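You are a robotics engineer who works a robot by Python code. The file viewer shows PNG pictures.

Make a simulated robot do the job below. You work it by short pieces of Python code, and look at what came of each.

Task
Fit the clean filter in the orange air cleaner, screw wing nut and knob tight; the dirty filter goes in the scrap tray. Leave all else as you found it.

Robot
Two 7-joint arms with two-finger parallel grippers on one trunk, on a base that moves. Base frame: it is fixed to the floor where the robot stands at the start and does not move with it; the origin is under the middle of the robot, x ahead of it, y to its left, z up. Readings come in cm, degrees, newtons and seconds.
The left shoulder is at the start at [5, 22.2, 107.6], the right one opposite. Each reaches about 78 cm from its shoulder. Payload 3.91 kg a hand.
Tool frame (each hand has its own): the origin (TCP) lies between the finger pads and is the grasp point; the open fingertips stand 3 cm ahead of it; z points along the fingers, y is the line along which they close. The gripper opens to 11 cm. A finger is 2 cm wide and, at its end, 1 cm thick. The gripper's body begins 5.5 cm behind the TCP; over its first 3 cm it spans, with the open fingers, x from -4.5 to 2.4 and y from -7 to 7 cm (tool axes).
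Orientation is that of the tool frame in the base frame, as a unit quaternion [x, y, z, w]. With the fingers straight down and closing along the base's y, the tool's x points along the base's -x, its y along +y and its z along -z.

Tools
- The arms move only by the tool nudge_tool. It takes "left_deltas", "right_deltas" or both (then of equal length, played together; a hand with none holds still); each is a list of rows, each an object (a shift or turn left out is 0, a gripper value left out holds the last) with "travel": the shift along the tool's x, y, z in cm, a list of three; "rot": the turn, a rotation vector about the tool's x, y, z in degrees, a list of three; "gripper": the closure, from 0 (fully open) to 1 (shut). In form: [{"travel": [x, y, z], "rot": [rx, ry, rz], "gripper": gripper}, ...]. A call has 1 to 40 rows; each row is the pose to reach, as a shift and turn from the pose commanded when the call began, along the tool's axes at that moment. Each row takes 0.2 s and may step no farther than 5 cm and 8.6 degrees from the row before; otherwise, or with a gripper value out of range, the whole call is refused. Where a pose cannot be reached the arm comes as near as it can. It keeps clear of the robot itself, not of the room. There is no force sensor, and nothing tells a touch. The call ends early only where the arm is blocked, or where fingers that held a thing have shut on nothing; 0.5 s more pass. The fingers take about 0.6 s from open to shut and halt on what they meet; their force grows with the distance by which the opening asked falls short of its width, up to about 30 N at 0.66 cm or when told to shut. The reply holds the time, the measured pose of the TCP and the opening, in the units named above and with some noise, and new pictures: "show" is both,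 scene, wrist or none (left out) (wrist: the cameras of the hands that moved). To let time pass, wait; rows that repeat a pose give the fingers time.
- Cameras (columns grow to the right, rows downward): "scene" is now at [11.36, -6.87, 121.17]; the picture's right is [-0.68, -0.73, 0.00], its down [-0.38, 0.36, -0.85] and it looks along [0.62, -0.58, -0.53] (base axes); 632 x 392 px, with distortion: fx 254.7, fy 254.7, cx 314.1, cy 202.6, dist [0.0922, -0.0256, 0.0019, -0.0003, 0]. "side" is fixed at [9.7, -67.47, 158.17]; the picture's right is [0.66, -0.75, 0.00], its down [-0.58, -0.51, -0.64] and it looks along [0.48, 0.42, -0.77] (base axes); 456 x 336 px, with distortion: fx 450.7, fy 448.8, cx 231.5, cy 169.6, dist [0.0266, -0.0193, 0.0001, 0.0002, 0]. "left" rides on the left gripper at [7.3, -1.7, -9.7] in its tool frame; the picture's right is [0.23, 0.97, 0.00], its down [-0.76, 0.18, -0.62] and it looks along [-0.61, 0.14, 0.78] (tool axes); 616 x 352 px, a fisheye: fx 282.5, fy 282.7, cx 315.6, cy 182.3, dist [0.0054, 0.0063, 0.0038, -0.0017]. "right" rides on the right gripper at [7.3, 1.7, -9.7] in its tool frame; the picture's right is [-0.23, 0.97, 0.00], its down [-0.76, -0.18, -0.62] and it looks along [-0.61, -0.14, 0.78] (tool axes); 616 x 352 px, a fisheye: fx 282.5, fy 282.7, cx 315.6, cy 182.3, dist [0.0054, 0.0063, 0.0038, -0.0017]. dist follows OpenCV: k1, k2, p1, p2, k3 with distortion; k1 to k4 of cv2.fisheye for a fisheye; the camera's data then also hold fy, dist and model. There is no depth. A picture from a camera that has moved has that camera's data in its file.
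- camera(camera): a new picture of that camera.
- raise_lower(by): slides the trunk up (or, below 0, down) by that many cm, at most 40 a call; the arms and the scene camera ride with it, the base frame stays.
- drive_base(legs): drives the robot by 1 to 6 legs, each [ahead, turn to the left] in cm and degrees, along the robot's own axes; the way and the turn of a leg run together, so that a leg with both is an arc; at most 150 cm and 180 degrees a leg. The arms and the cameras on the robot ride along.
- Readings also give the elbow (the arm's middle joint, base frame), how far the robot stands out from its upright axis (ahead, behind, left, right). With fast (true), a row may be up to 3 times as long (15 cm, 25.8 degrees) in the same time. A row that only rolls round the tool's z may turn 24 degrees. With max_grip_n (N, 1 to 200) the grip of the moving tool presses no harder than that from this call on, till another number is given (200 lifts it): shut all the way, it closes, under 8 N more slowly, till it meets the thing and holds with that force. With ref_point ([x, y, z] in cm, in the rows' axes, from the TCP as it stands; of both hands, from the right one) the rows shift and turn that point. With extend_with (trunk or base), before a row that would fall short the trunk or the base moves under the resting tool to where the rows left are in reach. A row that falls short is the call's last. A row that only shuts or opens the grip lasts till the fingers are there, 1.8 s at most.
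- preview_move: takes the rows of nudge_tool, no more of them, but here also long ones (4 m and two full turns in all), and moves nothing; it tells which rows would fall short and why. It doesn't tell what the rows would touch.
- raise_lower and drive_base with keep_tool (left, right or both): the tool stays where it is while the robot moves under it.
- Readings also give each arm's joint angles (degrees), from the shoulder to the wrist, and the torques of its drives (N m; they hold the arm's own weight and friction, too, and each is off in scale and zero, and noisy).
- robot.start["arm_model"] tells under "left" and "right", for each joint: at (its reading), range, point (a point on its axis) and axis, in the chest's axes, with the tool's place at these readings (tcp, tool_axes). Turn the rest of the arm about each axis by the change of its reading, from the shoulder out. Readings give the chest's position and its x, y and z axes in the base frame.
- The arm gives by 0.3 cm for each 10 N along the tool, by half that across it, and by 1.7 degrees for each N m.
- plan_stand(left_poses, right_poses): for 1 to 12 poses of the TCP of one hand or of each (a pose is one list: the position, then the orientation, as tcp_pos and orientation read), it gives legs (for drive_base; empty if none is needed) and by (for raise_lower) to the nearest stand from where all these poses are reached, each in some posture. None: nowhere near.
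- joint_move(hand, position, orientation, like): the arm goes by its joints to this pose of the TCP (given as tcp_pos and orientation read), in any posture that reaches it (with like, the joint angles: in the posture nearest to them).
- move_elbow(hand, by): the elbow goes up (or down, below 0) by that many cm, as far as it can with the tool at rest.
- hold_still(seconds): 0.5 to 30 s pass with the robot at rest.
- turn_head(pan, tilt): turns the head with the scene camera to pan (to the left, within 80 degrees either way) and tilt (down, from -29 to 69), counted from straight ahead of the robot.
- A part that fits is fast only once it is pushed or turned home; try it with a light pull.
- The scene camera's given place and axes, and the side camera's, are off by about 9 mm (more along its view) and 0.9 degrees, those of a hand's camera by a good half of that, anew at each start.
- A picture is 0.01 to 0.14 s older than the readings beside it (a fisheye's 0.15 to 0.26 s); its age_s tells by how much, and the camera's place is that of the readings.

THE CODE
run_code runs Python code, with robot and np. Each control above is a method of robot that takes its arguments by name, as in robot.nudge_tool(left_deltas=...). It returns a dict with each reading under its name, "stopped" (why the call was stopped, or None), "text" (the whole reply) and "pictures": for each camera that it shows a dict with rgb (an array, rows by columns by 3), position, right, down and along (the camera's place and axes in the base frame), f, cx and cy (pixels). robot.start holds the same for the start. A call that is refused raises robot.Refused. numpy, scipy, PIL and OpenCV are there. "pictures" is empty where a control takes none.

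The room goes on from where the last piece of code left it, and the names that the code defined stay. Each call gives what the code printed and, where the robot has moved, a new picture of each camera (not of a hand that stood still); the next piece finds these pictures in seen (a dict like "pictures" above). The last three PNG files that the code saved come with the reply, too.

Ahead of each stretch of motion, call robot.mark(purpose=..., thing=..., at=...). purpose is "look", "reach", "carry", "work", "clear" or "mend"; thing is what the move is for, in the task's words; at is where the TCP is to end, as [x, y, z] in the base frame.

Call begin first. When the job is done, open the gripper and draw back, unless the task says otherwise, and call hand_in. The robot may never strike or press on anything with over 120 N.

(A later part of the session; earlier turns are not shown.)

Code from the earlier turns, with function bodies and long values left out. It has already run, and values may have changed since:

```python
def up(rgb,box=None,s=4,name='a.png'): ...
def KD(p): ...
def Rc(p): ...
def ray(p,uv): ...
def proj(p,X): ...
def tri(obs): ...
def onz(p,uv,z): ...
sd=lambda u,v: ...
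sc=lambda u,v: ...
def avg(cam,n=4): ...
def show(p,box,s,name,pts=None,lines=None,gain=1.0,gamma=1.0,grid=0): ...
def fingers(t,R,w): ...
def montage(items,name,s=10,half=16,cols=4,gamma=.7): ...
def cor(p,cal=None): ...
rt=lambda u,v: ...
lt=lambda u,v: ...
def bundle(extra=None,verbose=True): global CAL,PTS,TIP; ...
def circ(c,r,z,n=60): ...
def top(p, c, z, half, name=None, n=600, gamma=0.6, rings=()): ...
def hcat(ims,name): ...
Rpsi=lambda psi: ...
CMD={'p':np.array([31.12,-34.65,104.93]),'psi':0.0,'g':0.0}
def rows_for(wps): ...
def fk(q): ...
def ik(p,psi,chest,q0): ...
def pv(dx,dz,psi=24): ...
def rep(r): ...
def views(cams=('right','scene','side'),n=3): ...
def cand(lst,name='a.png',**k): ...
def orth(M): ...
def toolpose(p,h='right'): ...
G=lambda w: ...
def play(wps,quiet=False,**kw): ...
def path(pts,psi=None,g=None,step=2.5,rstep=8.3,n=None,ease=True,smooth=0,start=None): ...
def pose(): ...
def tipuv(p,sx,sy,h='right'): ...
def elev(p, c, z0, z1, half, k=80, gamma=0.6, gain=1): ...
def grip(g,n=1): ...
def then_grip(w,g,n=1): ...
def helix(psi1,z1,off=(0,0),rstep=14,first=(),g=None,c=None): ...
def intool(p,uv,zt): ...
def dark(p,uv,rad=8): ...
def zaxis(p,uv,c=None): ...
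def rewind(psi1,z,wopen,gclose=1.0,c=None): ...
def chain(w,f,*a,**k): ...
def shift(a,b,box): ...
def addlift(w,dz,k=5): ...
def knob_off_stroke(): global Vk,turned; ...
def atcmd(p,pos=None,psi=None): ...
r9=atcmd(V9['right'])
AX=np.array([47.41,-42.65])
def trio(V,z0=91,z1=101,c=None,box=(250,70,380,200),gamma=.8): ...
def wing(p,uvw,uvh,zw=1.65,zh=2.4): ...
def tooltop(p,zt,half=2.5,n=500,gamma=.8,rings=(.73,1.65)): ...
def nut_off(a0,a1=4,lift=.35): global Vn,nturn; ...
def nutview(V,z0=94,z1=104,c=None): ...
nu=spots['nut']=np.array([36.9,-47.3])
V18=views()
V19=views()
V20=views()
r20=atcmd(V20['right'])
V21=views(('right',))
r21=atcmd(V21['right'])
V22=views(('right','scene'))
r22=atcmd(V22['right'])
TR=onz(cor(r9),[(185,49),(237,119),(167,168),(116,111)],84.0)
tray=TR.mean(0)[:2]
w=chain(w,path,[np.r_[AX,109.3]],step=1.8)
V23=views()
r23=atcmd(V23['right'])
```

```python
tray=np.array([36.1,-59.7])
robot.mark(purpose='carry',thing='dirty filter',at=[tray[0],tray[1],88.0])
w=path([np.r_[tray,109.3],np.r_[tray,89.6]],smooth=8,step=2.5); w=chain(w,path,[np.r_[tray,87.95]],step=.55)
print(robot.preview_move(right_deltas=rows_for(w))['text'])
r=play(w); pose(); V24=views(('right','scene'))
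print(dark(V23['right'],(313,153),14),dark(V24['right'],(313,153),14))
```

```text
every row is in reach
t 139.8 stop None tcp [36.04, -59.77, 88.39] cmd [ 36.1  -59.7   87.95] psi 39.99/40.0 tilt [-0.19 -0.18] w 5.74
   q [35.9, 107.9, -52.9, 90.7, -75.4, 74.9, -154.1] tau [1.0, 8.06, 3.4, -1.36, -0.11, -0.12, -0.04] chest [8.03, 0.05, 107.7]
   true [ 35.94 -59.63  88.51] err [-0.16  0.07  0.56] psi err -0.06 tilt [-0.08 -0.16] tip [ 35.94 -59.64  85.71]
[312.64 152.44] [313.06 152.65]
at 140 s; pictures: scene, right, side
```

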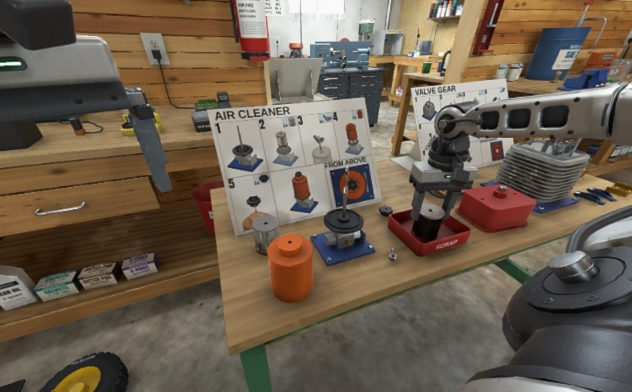

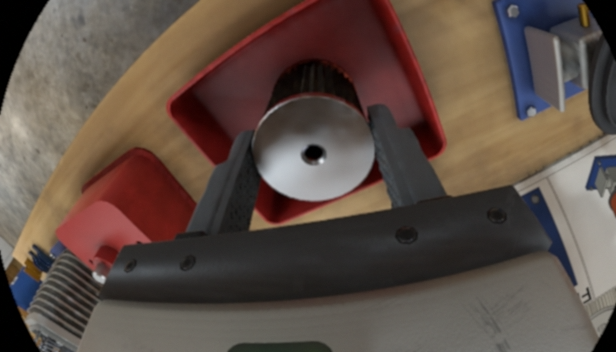

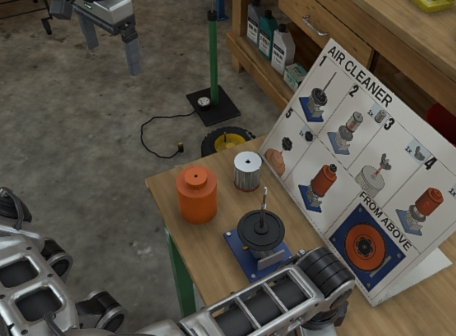

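```python
F=PTS['fh'][:2].copy()
robot.mark(purpose='clear',thing='dirty filter',at=[tray[0],tray[1],94])
w=[(np.r_[tray,88.25],40,G(5.8)),(np.r_[tray,88.25],40,G(8.2))]; w=chain(w,path,[np.r_[tray,94]],step=2)
r=play(w)
robot.mark(purpose='reach',thing='clean filter',at=[F[0],F[1],87.85])
w=path([np.r_[tray,106.5],np.r_[F,106.5],np.r_[F,93.45]],smooth=7,step=3.2)
pr=robot.preview_move(right_deltas=rows_for(w+[(np.r_[F,87.85],40,None)]))['text']; print(pr)
if pr.startswith('every'):
    r=play(w); pose(); V25=views(); r25=atcmd(V25['right'])
    hcat([top(r25,F,87.03,4,rings=(2.87,.55),gamma=1),top(r21,AX,94.58,4,rings=(2.87,.55),gamma=1)],'a.png')
```

```text
t 141.6 stop None tcp [36.06, -59.65, 94.21] cmd [ 36.1 -59.7  94. ] psi 39.99/40.0 tilt [-0.19 -0.18] w 8.24
   q [36.8, 110.4, -44.8, 90.0, -73.9, 84.1, -154.4] tau [2.08, 9.37, 5.7, -1.8, -0.08, 0.16, -0.05] chest [8.05, 0.01, 107.68]
every row is in reach
t 146.3 stop None tcp [58.96, -29.98, 93.66] cmd [ 58.95 -30.03  93.45] psi 39.99/40.0 tilt [-0.29 -0.14] w 8.24
   q [-54.1, 140.3, 40.7, 81.9, -58.4, 72.6, -114.8] tau [11.84, 2.63, 4.59, -2.6, -0.15, 0.02, -0.01] chest [8.05, 0.02, 107.75]
   true [ 58.95 -29.96  93.6 ] err [0.   0.07 0.15] psi err -0.01 tilt [-0.25 -0.18] tip [ 58.94 -29.97  90.8 ]
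at 146 s; pictures: scene, right, side, a.png
```

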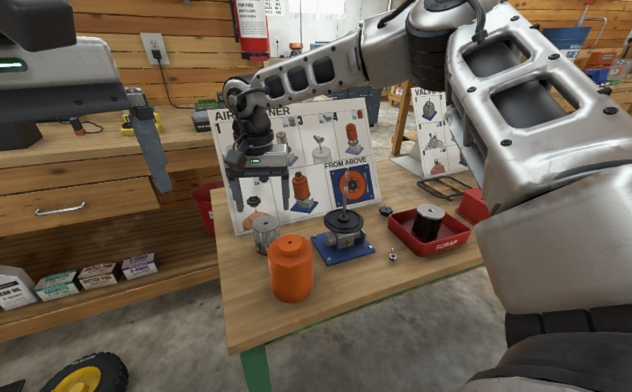

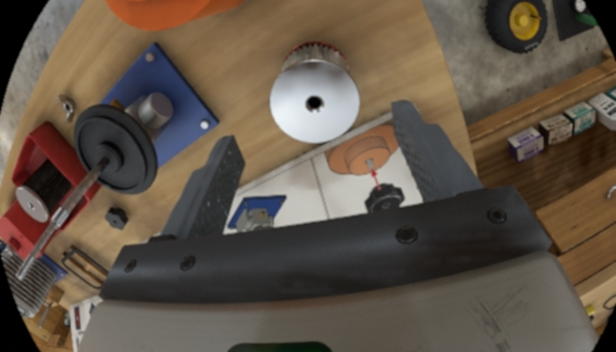

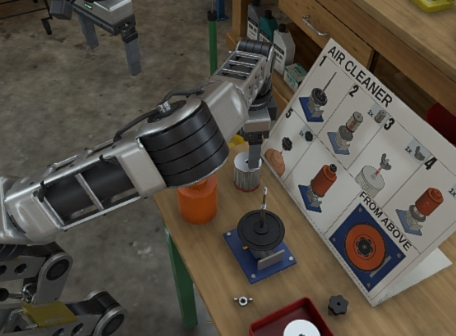

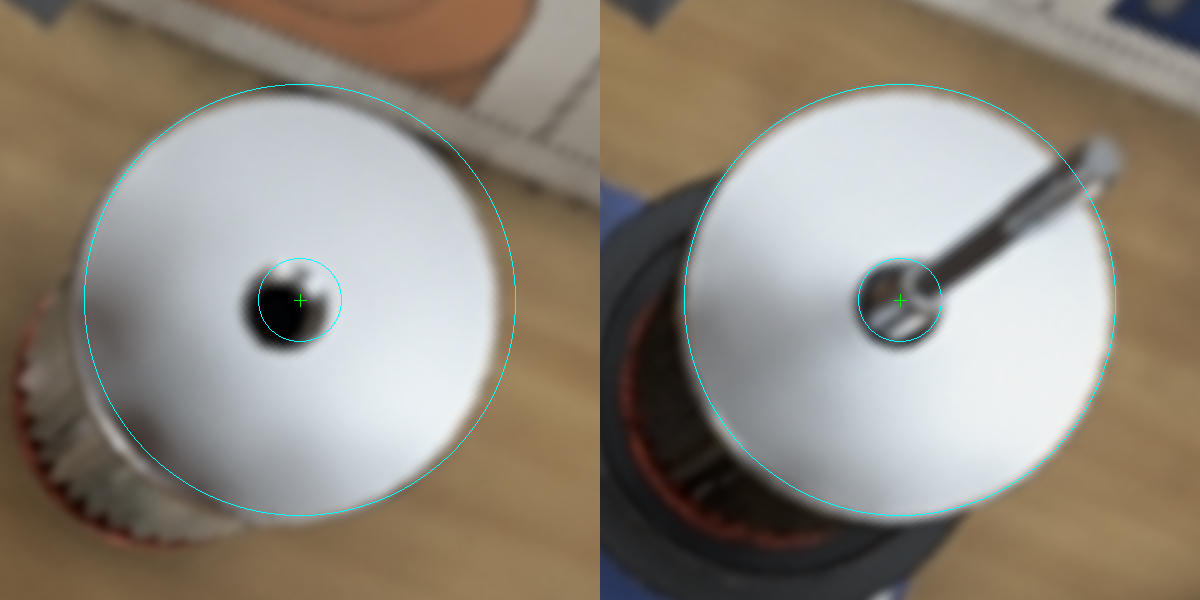

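```python
F2=F+[-.02,.1]
w=path([np.r_[F2,87.8]],step=1.5); w=then_grip(w,G(8.2)); w=then_grip(w,1.0)
r=play(w); V26=views(('right',))
print(dark(V23['right'],(313,153),14),dark(V26['right'],(313,153),14))
if 5.4<r['right_grip_width']<6:
    robot.mark(purpose='carry',thing='clean filter',at=[AX[0],AX[1],95.4])
    w=path([np.r_[F2,110.5],np.r_[AX,110.5],np.r_[AX,108.8]],smooth=6,step=2.5); w=then_grip(w,None)
    r=play(w); pose(); V27=views(); r27=atcmd(V27['right'])
    print(dark(V27['right'],(313,153),14))
    hcat([show(r23,(220,0,410,210),4,'tmp.jpg',gamma=.7,grid=20),show(r27,(220,0,410,210),4,'tmp.jpg',gamma=.7,grid=20)],'a.png')
    hcat([elev(V27['scene'],AX,93,111,5,55,gamma=.8),elev(V27['side'],AX,93,111,5,55,gamma=.8)],'b.png')
```

```text
t 148.8 stop None tcp [58.8, -29.93, 87.79] cmd [ 58.93 -29.93  87.8 ] psi 40.13/40.0 tilt [-0.29 -0.14] w 5.63
   q [-60.0, 140.8, 38.7, 83.0, -60.7, 65.0, -113.5] tau [11.95, 2.81, 4.54, -2.48, 0.01, 0.02, -0.09] chest [8.05, 0.01, 107.75]
[312.64 152.44] [312.76 153.34]
t 152.8 stop None tcp [47.36, -42.65, 108.87] cmd [ 47.41 -42.65 108.8 ] psi 39.99/40.0 tilt [0. 0.] w 5.6
   q [-21.0, 117.5, 36.4, 88.7, -64.1, 102.3, -125.0] tau [6.82, 8.71, 5.37, -2.57, 0.05, 0.08, -0.05] chest [8.17, -0.02, 107.64]
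   true [ 47.36 -42.57 108.99] err [-0.05  0.08  0.19] psi err 0.03 tilt [-0.02  0.03] tip [ 47.36 -42.57 106.19]
[312.48 154.15]
at 153 s; pictures: scene, right, side, a.png, b.png
```

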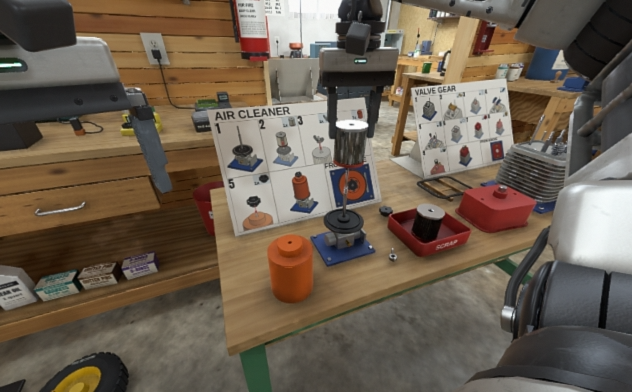

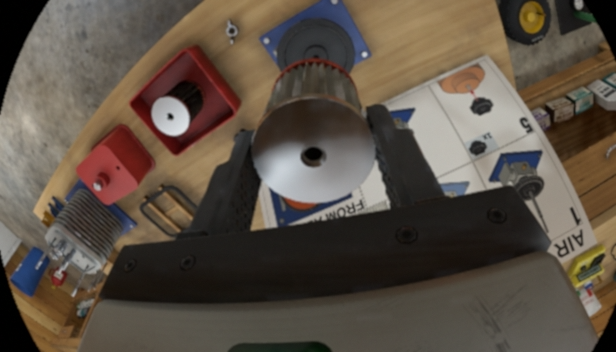

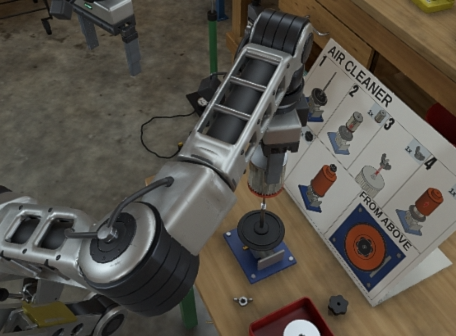

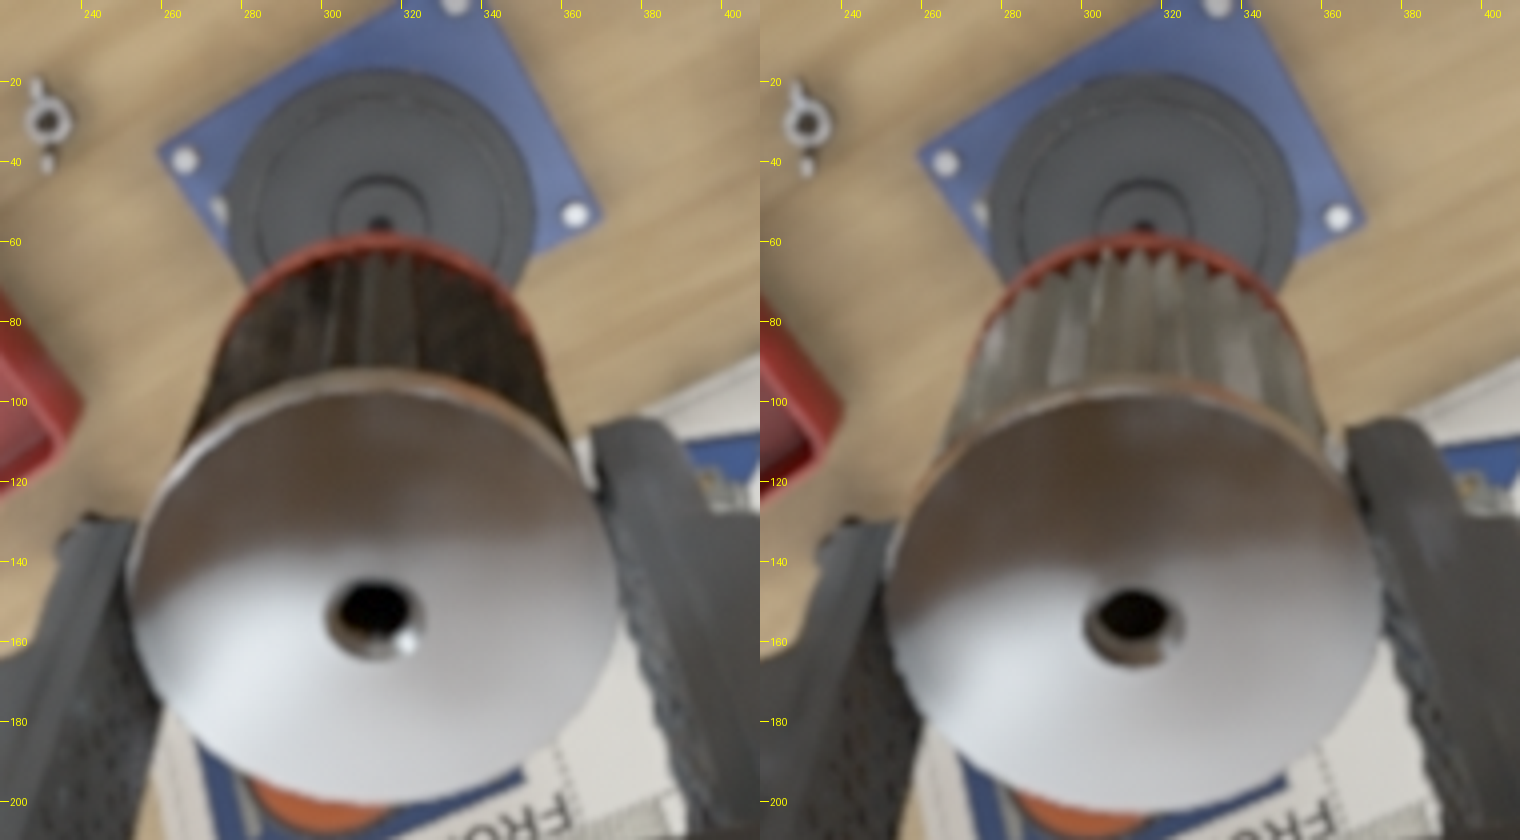

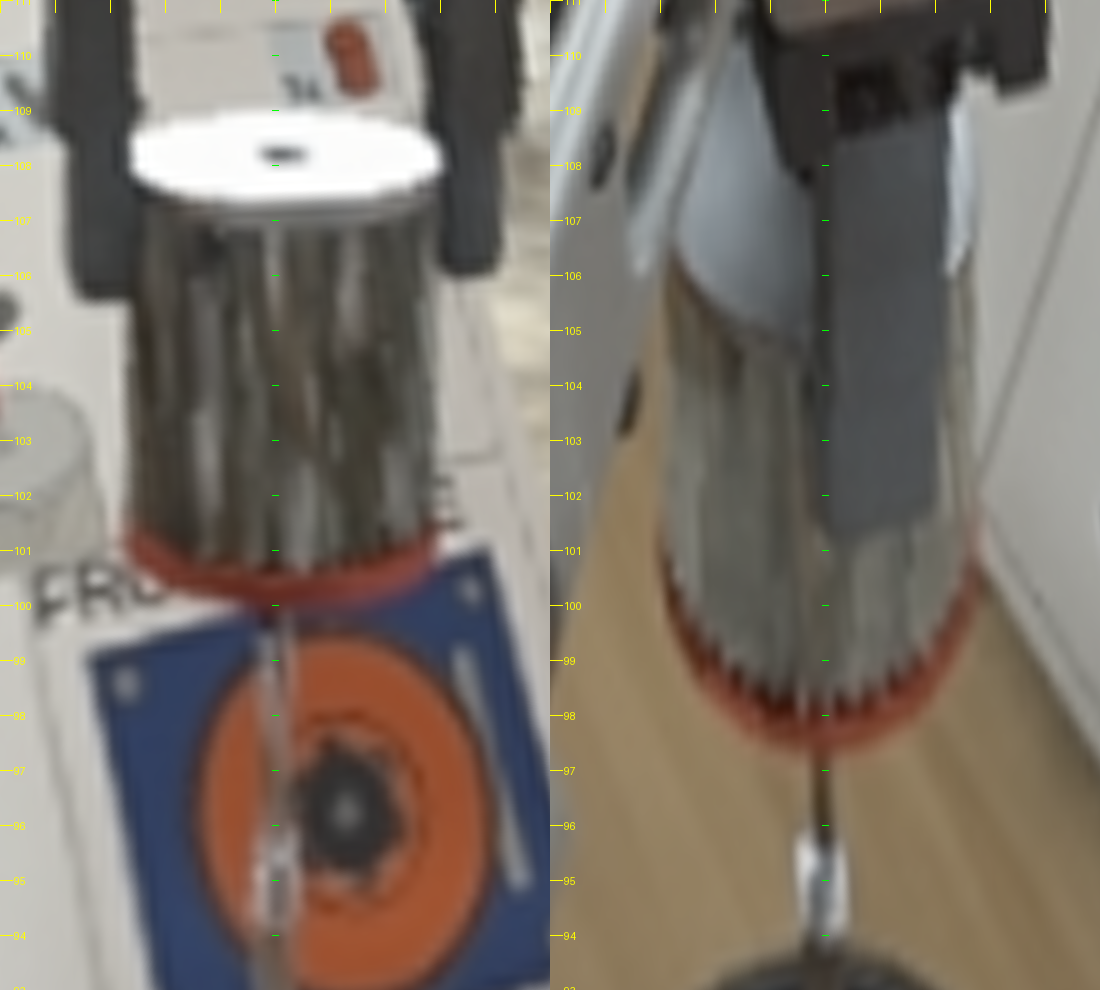

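```python
A2=np.array([47.41,-42.61])
w=path([np.r_[A2,102]],step=1.4); w=chain(w,path,[np.r_[A2,100.2]],step=.4,ease=False)
r=play(w); pose(); V28=views(('right','scene')); r28=atcmd(V28['right'])
hcat([show(r28,(240,50,390,210),5,'tmp.jpg',gamma=.7,grid=20),elev(V28['scene'],AX,86,104,5,45,gamma=.8)],'a.png')
```

```text
t 155.7 stop None tcp [47.38, -42.48, 100.3] cmd [ 47.41 -42.61 100.2 ] psi 39.99/40.0 tilt [-0.11  0.04] w 5.6
   q [-26.0, 110.6, 33.1, 97.5, -70.9, 93.0, -121.8] tau [6.91, 7.67, 5.46, -1.59, -0.07, 0.03, -0.04] chest [8.16, -0.01, 107.62]
   true [ 47.34 -42.53 100.29] err [-0.07  0.08  0.09] psi err -0.03 tilt [-0.07 -0.02] tip [ 47.34 -42.54  97.49]
at 156 s; pictures: scene, right, side, a.png
```

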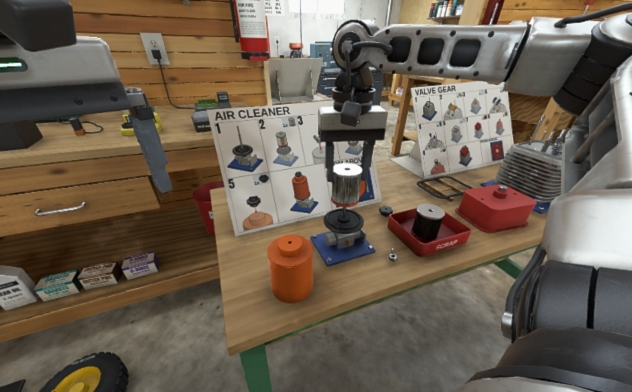

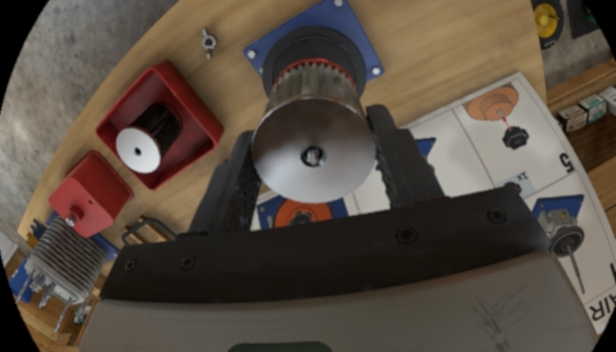

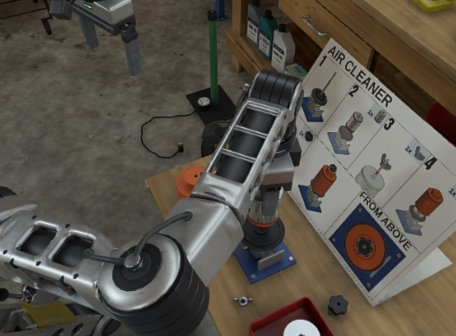

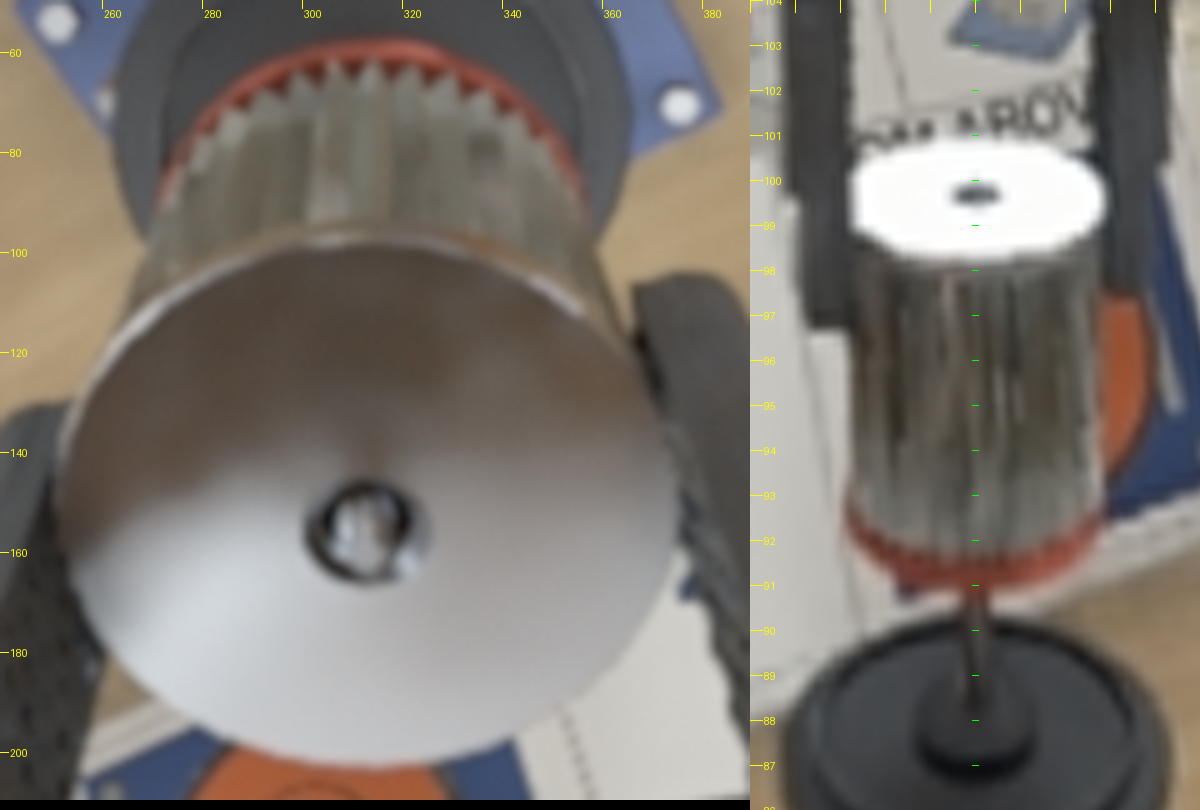

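```python
w=path([np.r_[AX,97]],step=1.0); w=chain(w,path,[np.r_[AX,95.0]],step=.35,ease=False)
r=play(w); pose(); V29=views(('right','scene')); r29=atcmd(V29['right'])
hcat([show(r29,(240,30,390,230),4,'tmp.jpg',gamma=.7,grid=20),elev(V29['scene'],AX,83,101,5,45,gamma=.8),elev(V22['scene'],AX,83,101,5,45,gamma=.8)],'a.png')
```

```text
t 158.3 stop None tcp [47.31, -42.59, 95.29] cmd [ 47.41 -42.65  95.  ] psi 39.99/40.0 tilt [-0.11  0.04] w 5.6
   q [-29.7, 108.2, 30.0, 100.7, -74.7, 86.2, -120.8] tau [5.56, 7.97, 4.66, -1.29, -0.04, -0.08, 0.02] chest [8.15, -0.01, 107.63]
   true [ 47.33 -42.64  95.45] err [-0.08  0.01  0.45] psi err 0.03 tilt [0.04 0.02] tip [ 47.33 -42.64  92.65]
at 158 s; pictures: scene, right, side, a.png
```

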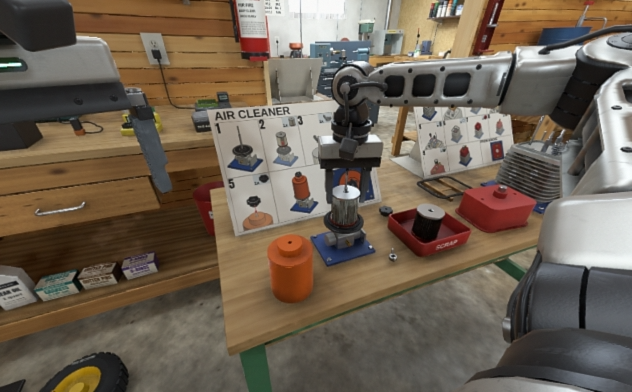

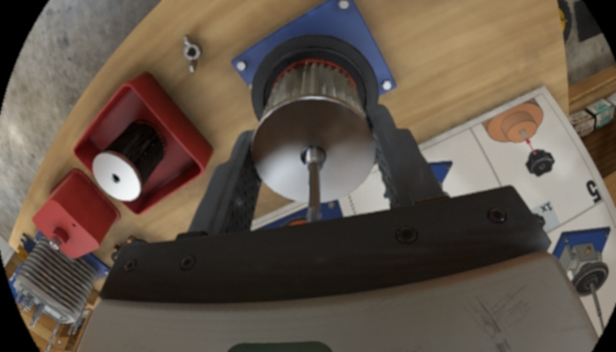

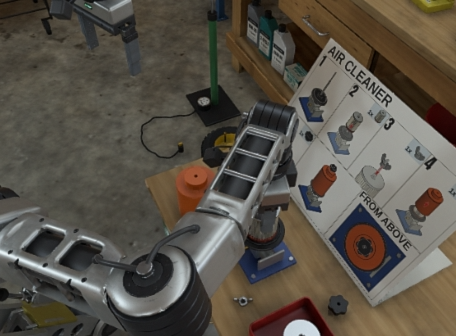

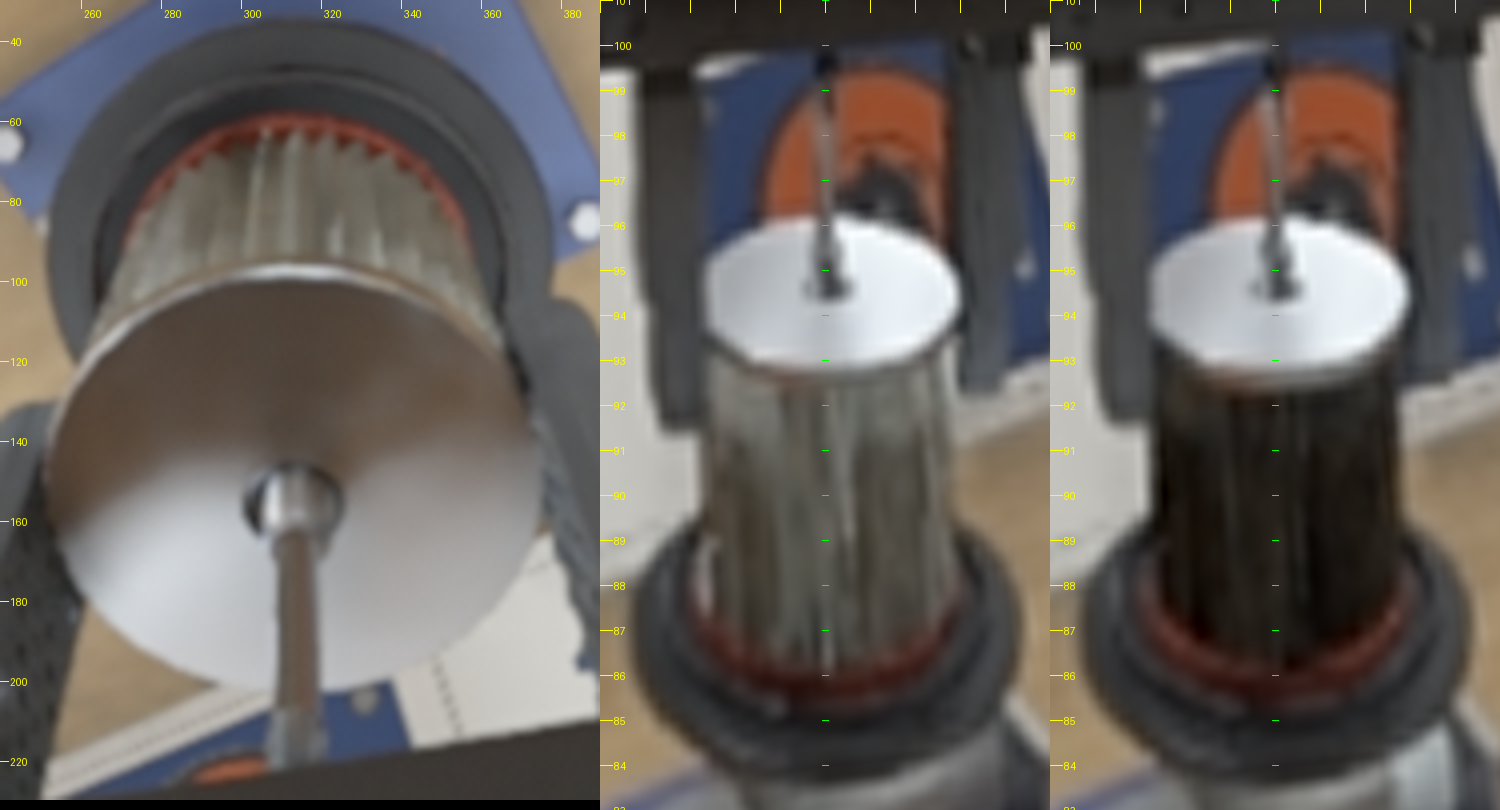

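```python
robot.mark(purpose='clear',thing='clean filter',at=[AX[0],AX[1],101])
w=[(np.r_[AX,95.25],40,G(5.7)),(np.r_[AX,95.25],40,G(7.6))]; w=chain(w,path,[np.r_[AX,101]],step=2)
r=play(w,max_grip_n=200); V30=views(('right','scene')); r30=atcmd(V30['right'])
robot.mark(purpose='reach',thing='wing nut',at=[nu[0],nu[1],83.35])
w=path([np.r_[AX,106],np.r_[nu,106],np.r_[nu,87]],psi=48,smooth=4,step=2.5)
w=[(p,a,G(3.4) if np.linalg.norm(p[:2]-AX)>3 else None) for p,a,g in w]
r=play(w); pose(); V31=views(); r31=atcmd(V31['right'])
hcat([top(r20,nu,81.2,2.5,n=500,rings=(.45,.8),gamma=1),top(r31,nu,81.2,2.5,n=500,rings=(.45,.8),gamma=1),top(r30,AX,94.58,4,n=500,rings=(2.87,.55),gamma=1)],'a.png')
```

```text
t 160.1 stop None tcp [47.23, -42.72, 100.98] cmd [ 47.41 -42.65 101.  ] psi 39.99/40.0 tilt [ 0.07 -0.15] w 7.6
   q [-24.5, 111.5, 32.1, 96.9, -70.0, 93.4, -122.3] tau [7.17, 8.52, 5.64, -1.66, -0.04, 0.14, -0.03] chest [8.16, -0.01, 107.62]
t 164.0 stop None tcp [37.03, -47.22, 87.16] cmd [ 36.9 -47.3  87. ] psi 47.90/48.0 tilt [ 0.01 -0.26] w 3.4
   q [40.0, 106.8, -52.9, 115.7, -83.3, 74.1, -119.6] tau [2.51, 8.15, 5.08, -0.96, -0.08, 0.0, -0.09] chest [8.16, -0.01, 107.65]
   true [ 36.97 -47.33  87.19] err [ 0.07 -0.03  0.19] psi err 0.00 tilt [ 0.01 -0.16] tip [ 36.97 -47.34  84.39]
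at 164 s; pictures: scene, right, side, a.png
```

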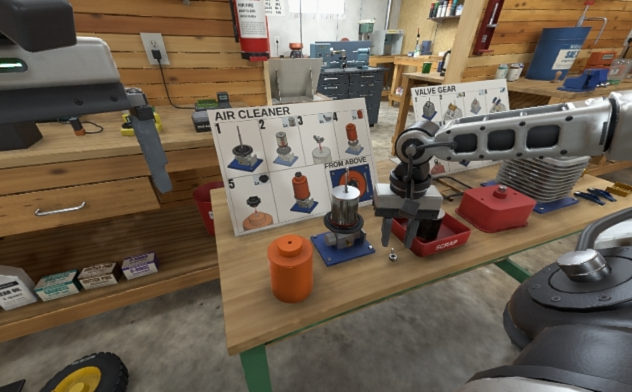

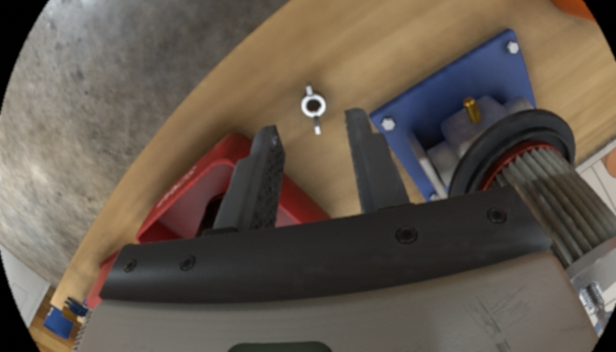

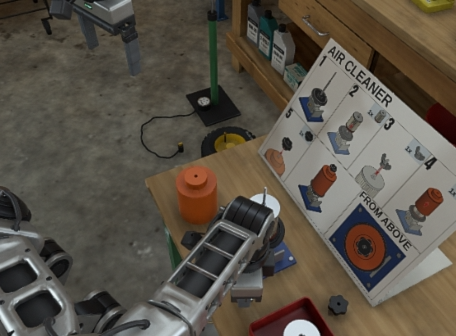

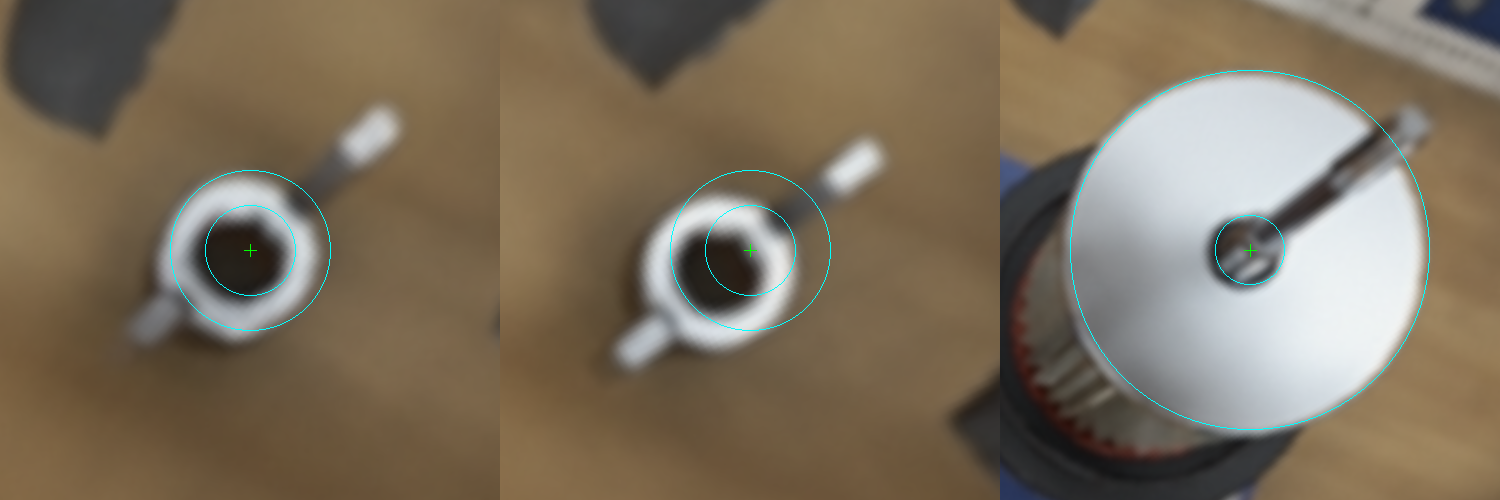

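```python
n2=nu+[-.07,.1]
r=play(path([np.r_[n2,83.9]],step=.9)); pose(); V32=views(('right','scene')); r32=atcmd(V32['right'])
r19=atcmd(V19['right'],np.r_[nu,83.3],26)
hcat([top(r19,nu,81.2,2.5,n=500,rings=(.45,.8),gamma=.8),top(r32,n2,81.2,2.5,n=500,rings=(.45,.8),gamma=.8),elev(V32['scene'],nu,77,87,3.5,50,gamma=.7)],'a.png')
```

```text
t 165.6 stop None tcp [36.75, -47.28, 84.01] cmd [ 36.83 -47.2   83.9 ] psi 48.16/48.0 tilt [-0.09 -0.21] w 3.4
   q [37.8, 105.3, -56.5, 115.4, -86.5, 69.0, -118.6] tau [2.59, 8.01, 5.34, -0.88, -0.04, 0.08, -0.04] chest [8.16, -0.01, 107.65]
   true [ 36.85 -47.13  84.07] err [0.02 0.07 0.17] psi err -0.04 tilt [ 0.06 -0.19] tip [ 36.86 -47.14  81.27]
at 166 s; pictures: scene, right, side, a.png
```

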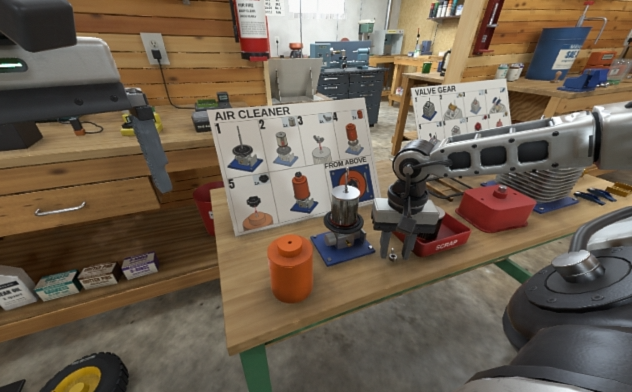

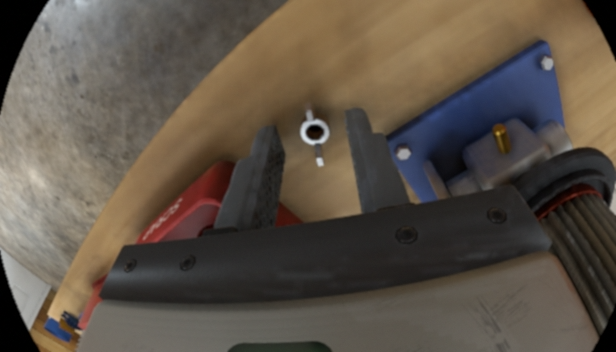

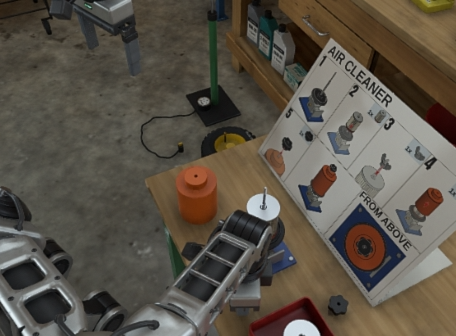

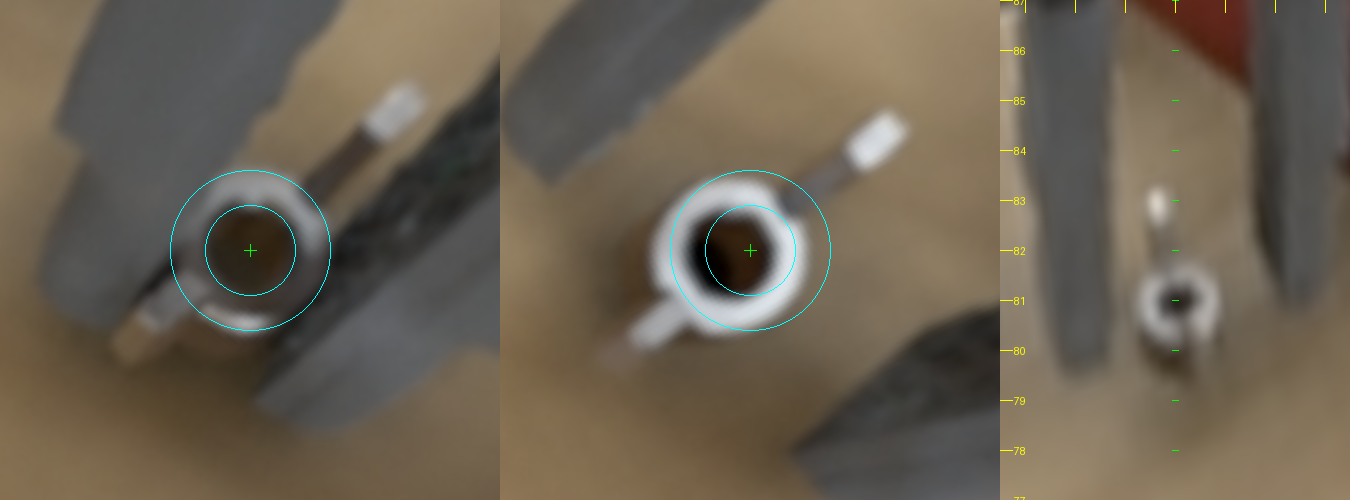

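```python
n3=n2+[0,.04]
w=path([np.r_[n3,83.25]],psi=51,step=.33,ease=False); w=then_grip(w,G(3.4)); w=then_grip(w,1.0)
r=play(w); V33=views(('right','scene'))
if 1.25<r['right_grip_width']<1.7:
    robot.mark(purpose='carry',thing='wing nut',at=[AX[0],AX[1],98.1])
    w=path([np.r_[n3,106],np.r_[AX,106],np.r_[AX,104.2]],smooth=4,step=2.5)
    w=[(p,51+(8-51)*np.clip((i-7)/6,0,1),None) for i,(p,a,g) in enumerate(w)]; w=then_grip(w,None)
    r=play(w); pose(); V34=views(); r34=atcmd(V34['right'])
    hcat([show(p,(275,70,350,185),7,'tmp.jpg',gamma=.7,grid=10) for p in (V18['right'],V33['right'],V34['right'])],'a.png')
    hcat([elev(V[c],AX,95,105,2.5,80,gamma=.7) for V in (V18,V34) for c in('scene','side')],'b.png')
```

```text
t 166.9 stop None tcp [36.75, -47.21, 83.31] cmd [ 36.83 -47.16  83.25] psi 50.67/51.0 tilt [-0.05 -0.1 ] w 1.37
   q [37.2, 104.5, -56.9, 115.1, -87.2, 68.2, -115.6] tau [3.23, 7.73, 5.29, -0.34, -0.07, 0.09, -0.06] chest [8.16, -0.01, 107.64]
t 170.7 stop None tcp [47.32, -42.54, 104.2] cmd [ 47.41 -42.65 104.2 ] psi 7.80/8.0 tilt [-0.01 -0.11] w 1.37
   q [-16.2, 119.3, 22.1, 94.2, -61.9, 91.3, -158.0] tau [7.21, 8.7, 5.15, -2.12, -0.06, 0.11, -0.01] chest [8.14, 0.0, 107.52]
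   true [ 47.3  -42.51 104.23] err [-0.11  0.14  0.03] psi err -0.23 tilt [-0.05 -0.07] tip [ 47.29 -42.51 101.43]
at 171 s; pictures: scene, right, side, a.png, b.png
```

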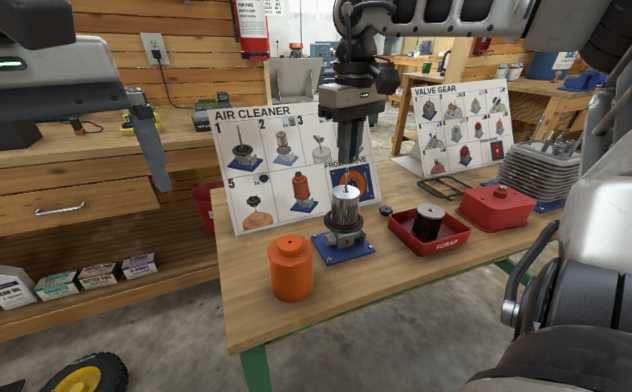

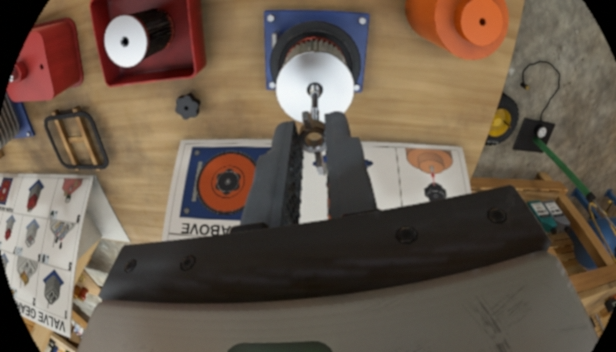

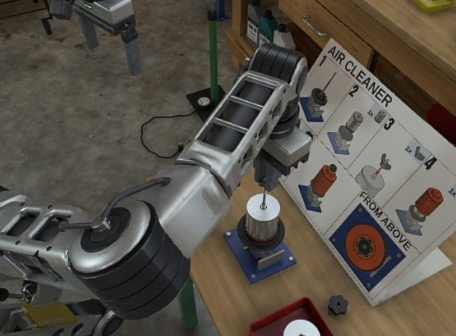

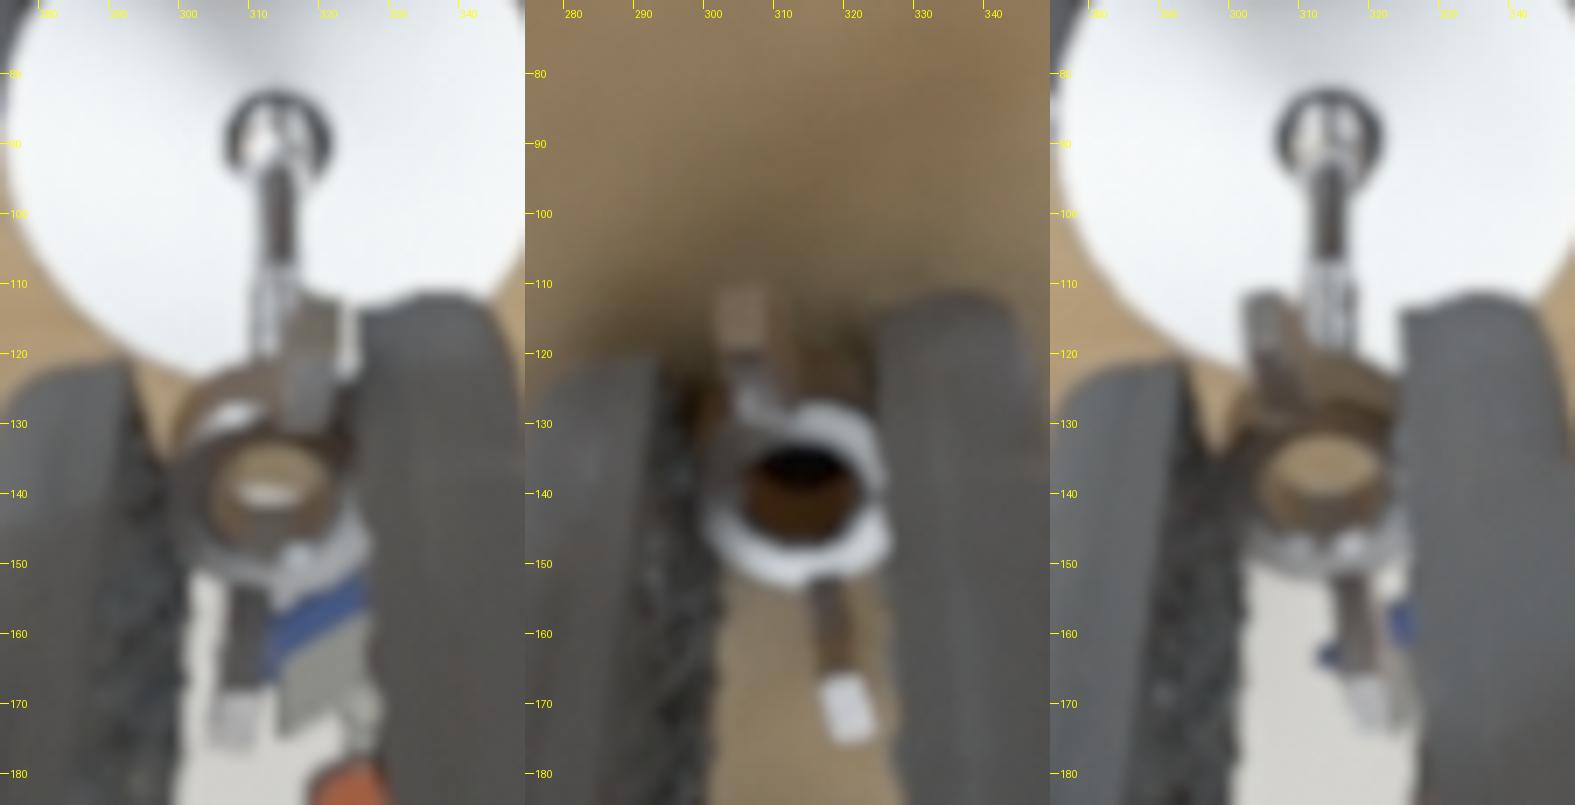

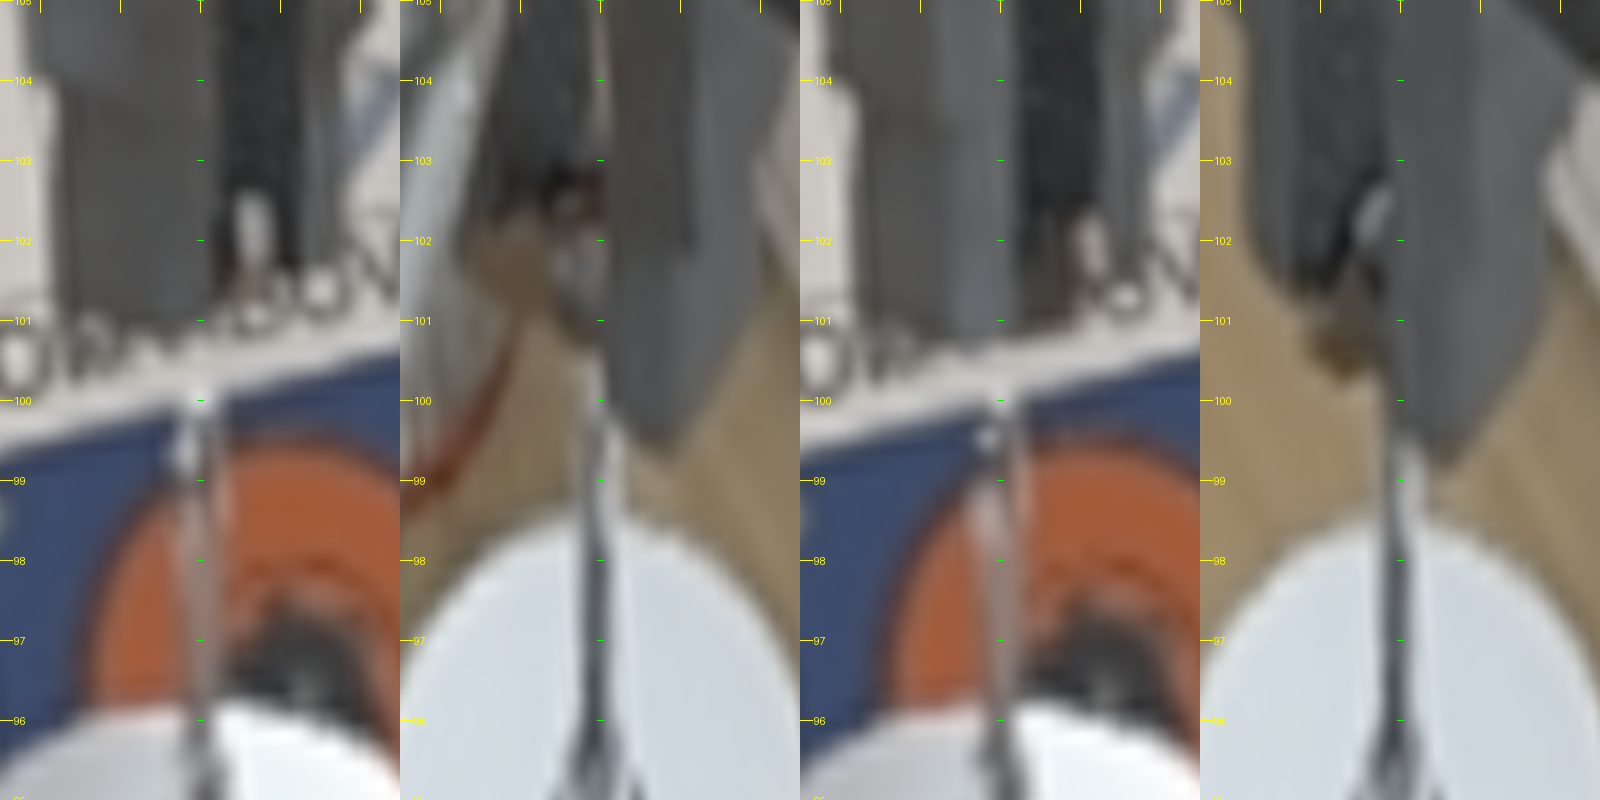

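```python
A3=np.array([47.43,-42.64])
r=play(path([np.r_[A3,101.2]],step=.4)); pose(); V35=views(('right','scene')); nutview(V35)
```

```text
t 173.0 stop None tcp [47.39, -42.54, 101.21] cmd [ 47.43 -42.64 101.2 ] psi 7.80/8.0 tilt [-0.02 -0.23] w 1.37
   q [-17.7, 117.3, 20.5, 97.0, -64.3, 87.7, -156.8] tau [7.36, 7.89, 5.39, -2.1, -0.05, 0.09, -0.03] chest [8.14, 0.0, 107.51]
   true [ 47.41 -42.5  101.21] err [-0.02  0.14  0.01] psi err -0.24 tilt [-0.01 -0.23] tip [ 47.41 -42.51  98.41]
at 173 s; pictures: scene, right, side, a.png
```

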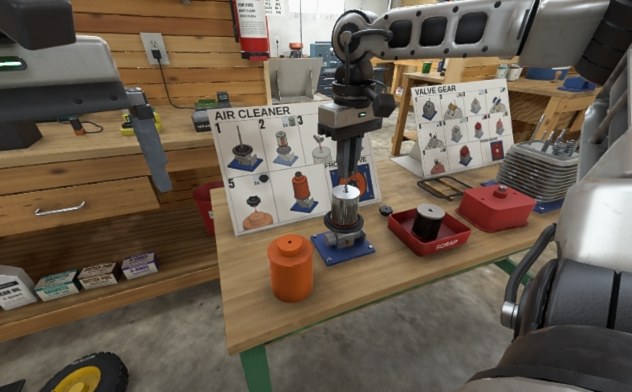

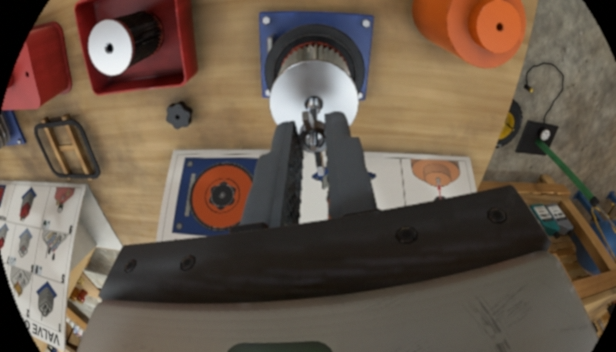

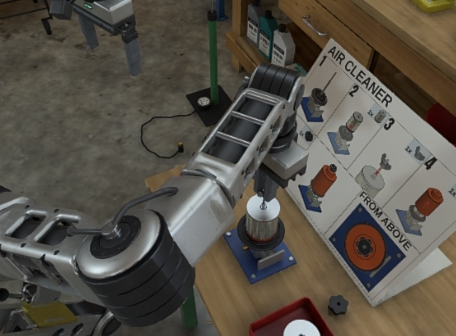

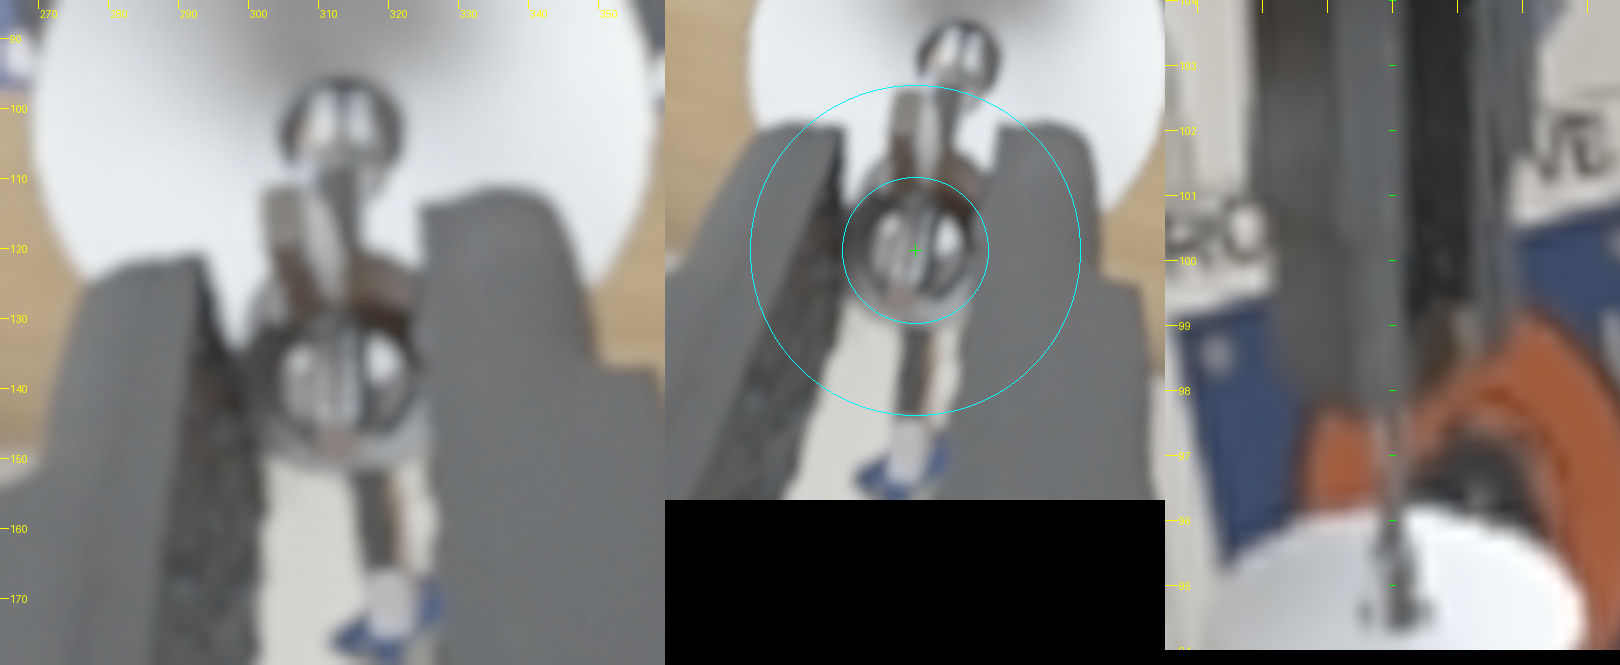

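```python
A4=np.array([47.42,-42.68])
w=path([np.r_[A4,99.2]],step=.7); w=chain(w,path,[np.r_[A4,97.8]],step=.28,ease=False)
r=play(w); pose(); V36=views(('right','scene')); nutview(V36,91,101)
```

```text
t 175.5 stop None tcp [47.23, -42.55, 98.13] cmd [ 47.42 -42.68  97.8 ] psi 7.80/8.0 tilt [-0.01 -0.11] w 1.37
   q [-19.6, 115.4, 18.8, 99.2, -66.8, 83.9, -156.0] tau [4.66, 7.67, 3.56, -1.75, -0.48, -0.4, 0.06] chest [8.04, 0.0, 107.61]
   true [ 47.23 -42.57  98.41] err [-0.19  0.11  0.61] psi err -0.19 tilt [-0.01 -0.07] tip [ 47.23 -42.58  95.61]
at 176 s; pictures: scene, right, side, a.png
```

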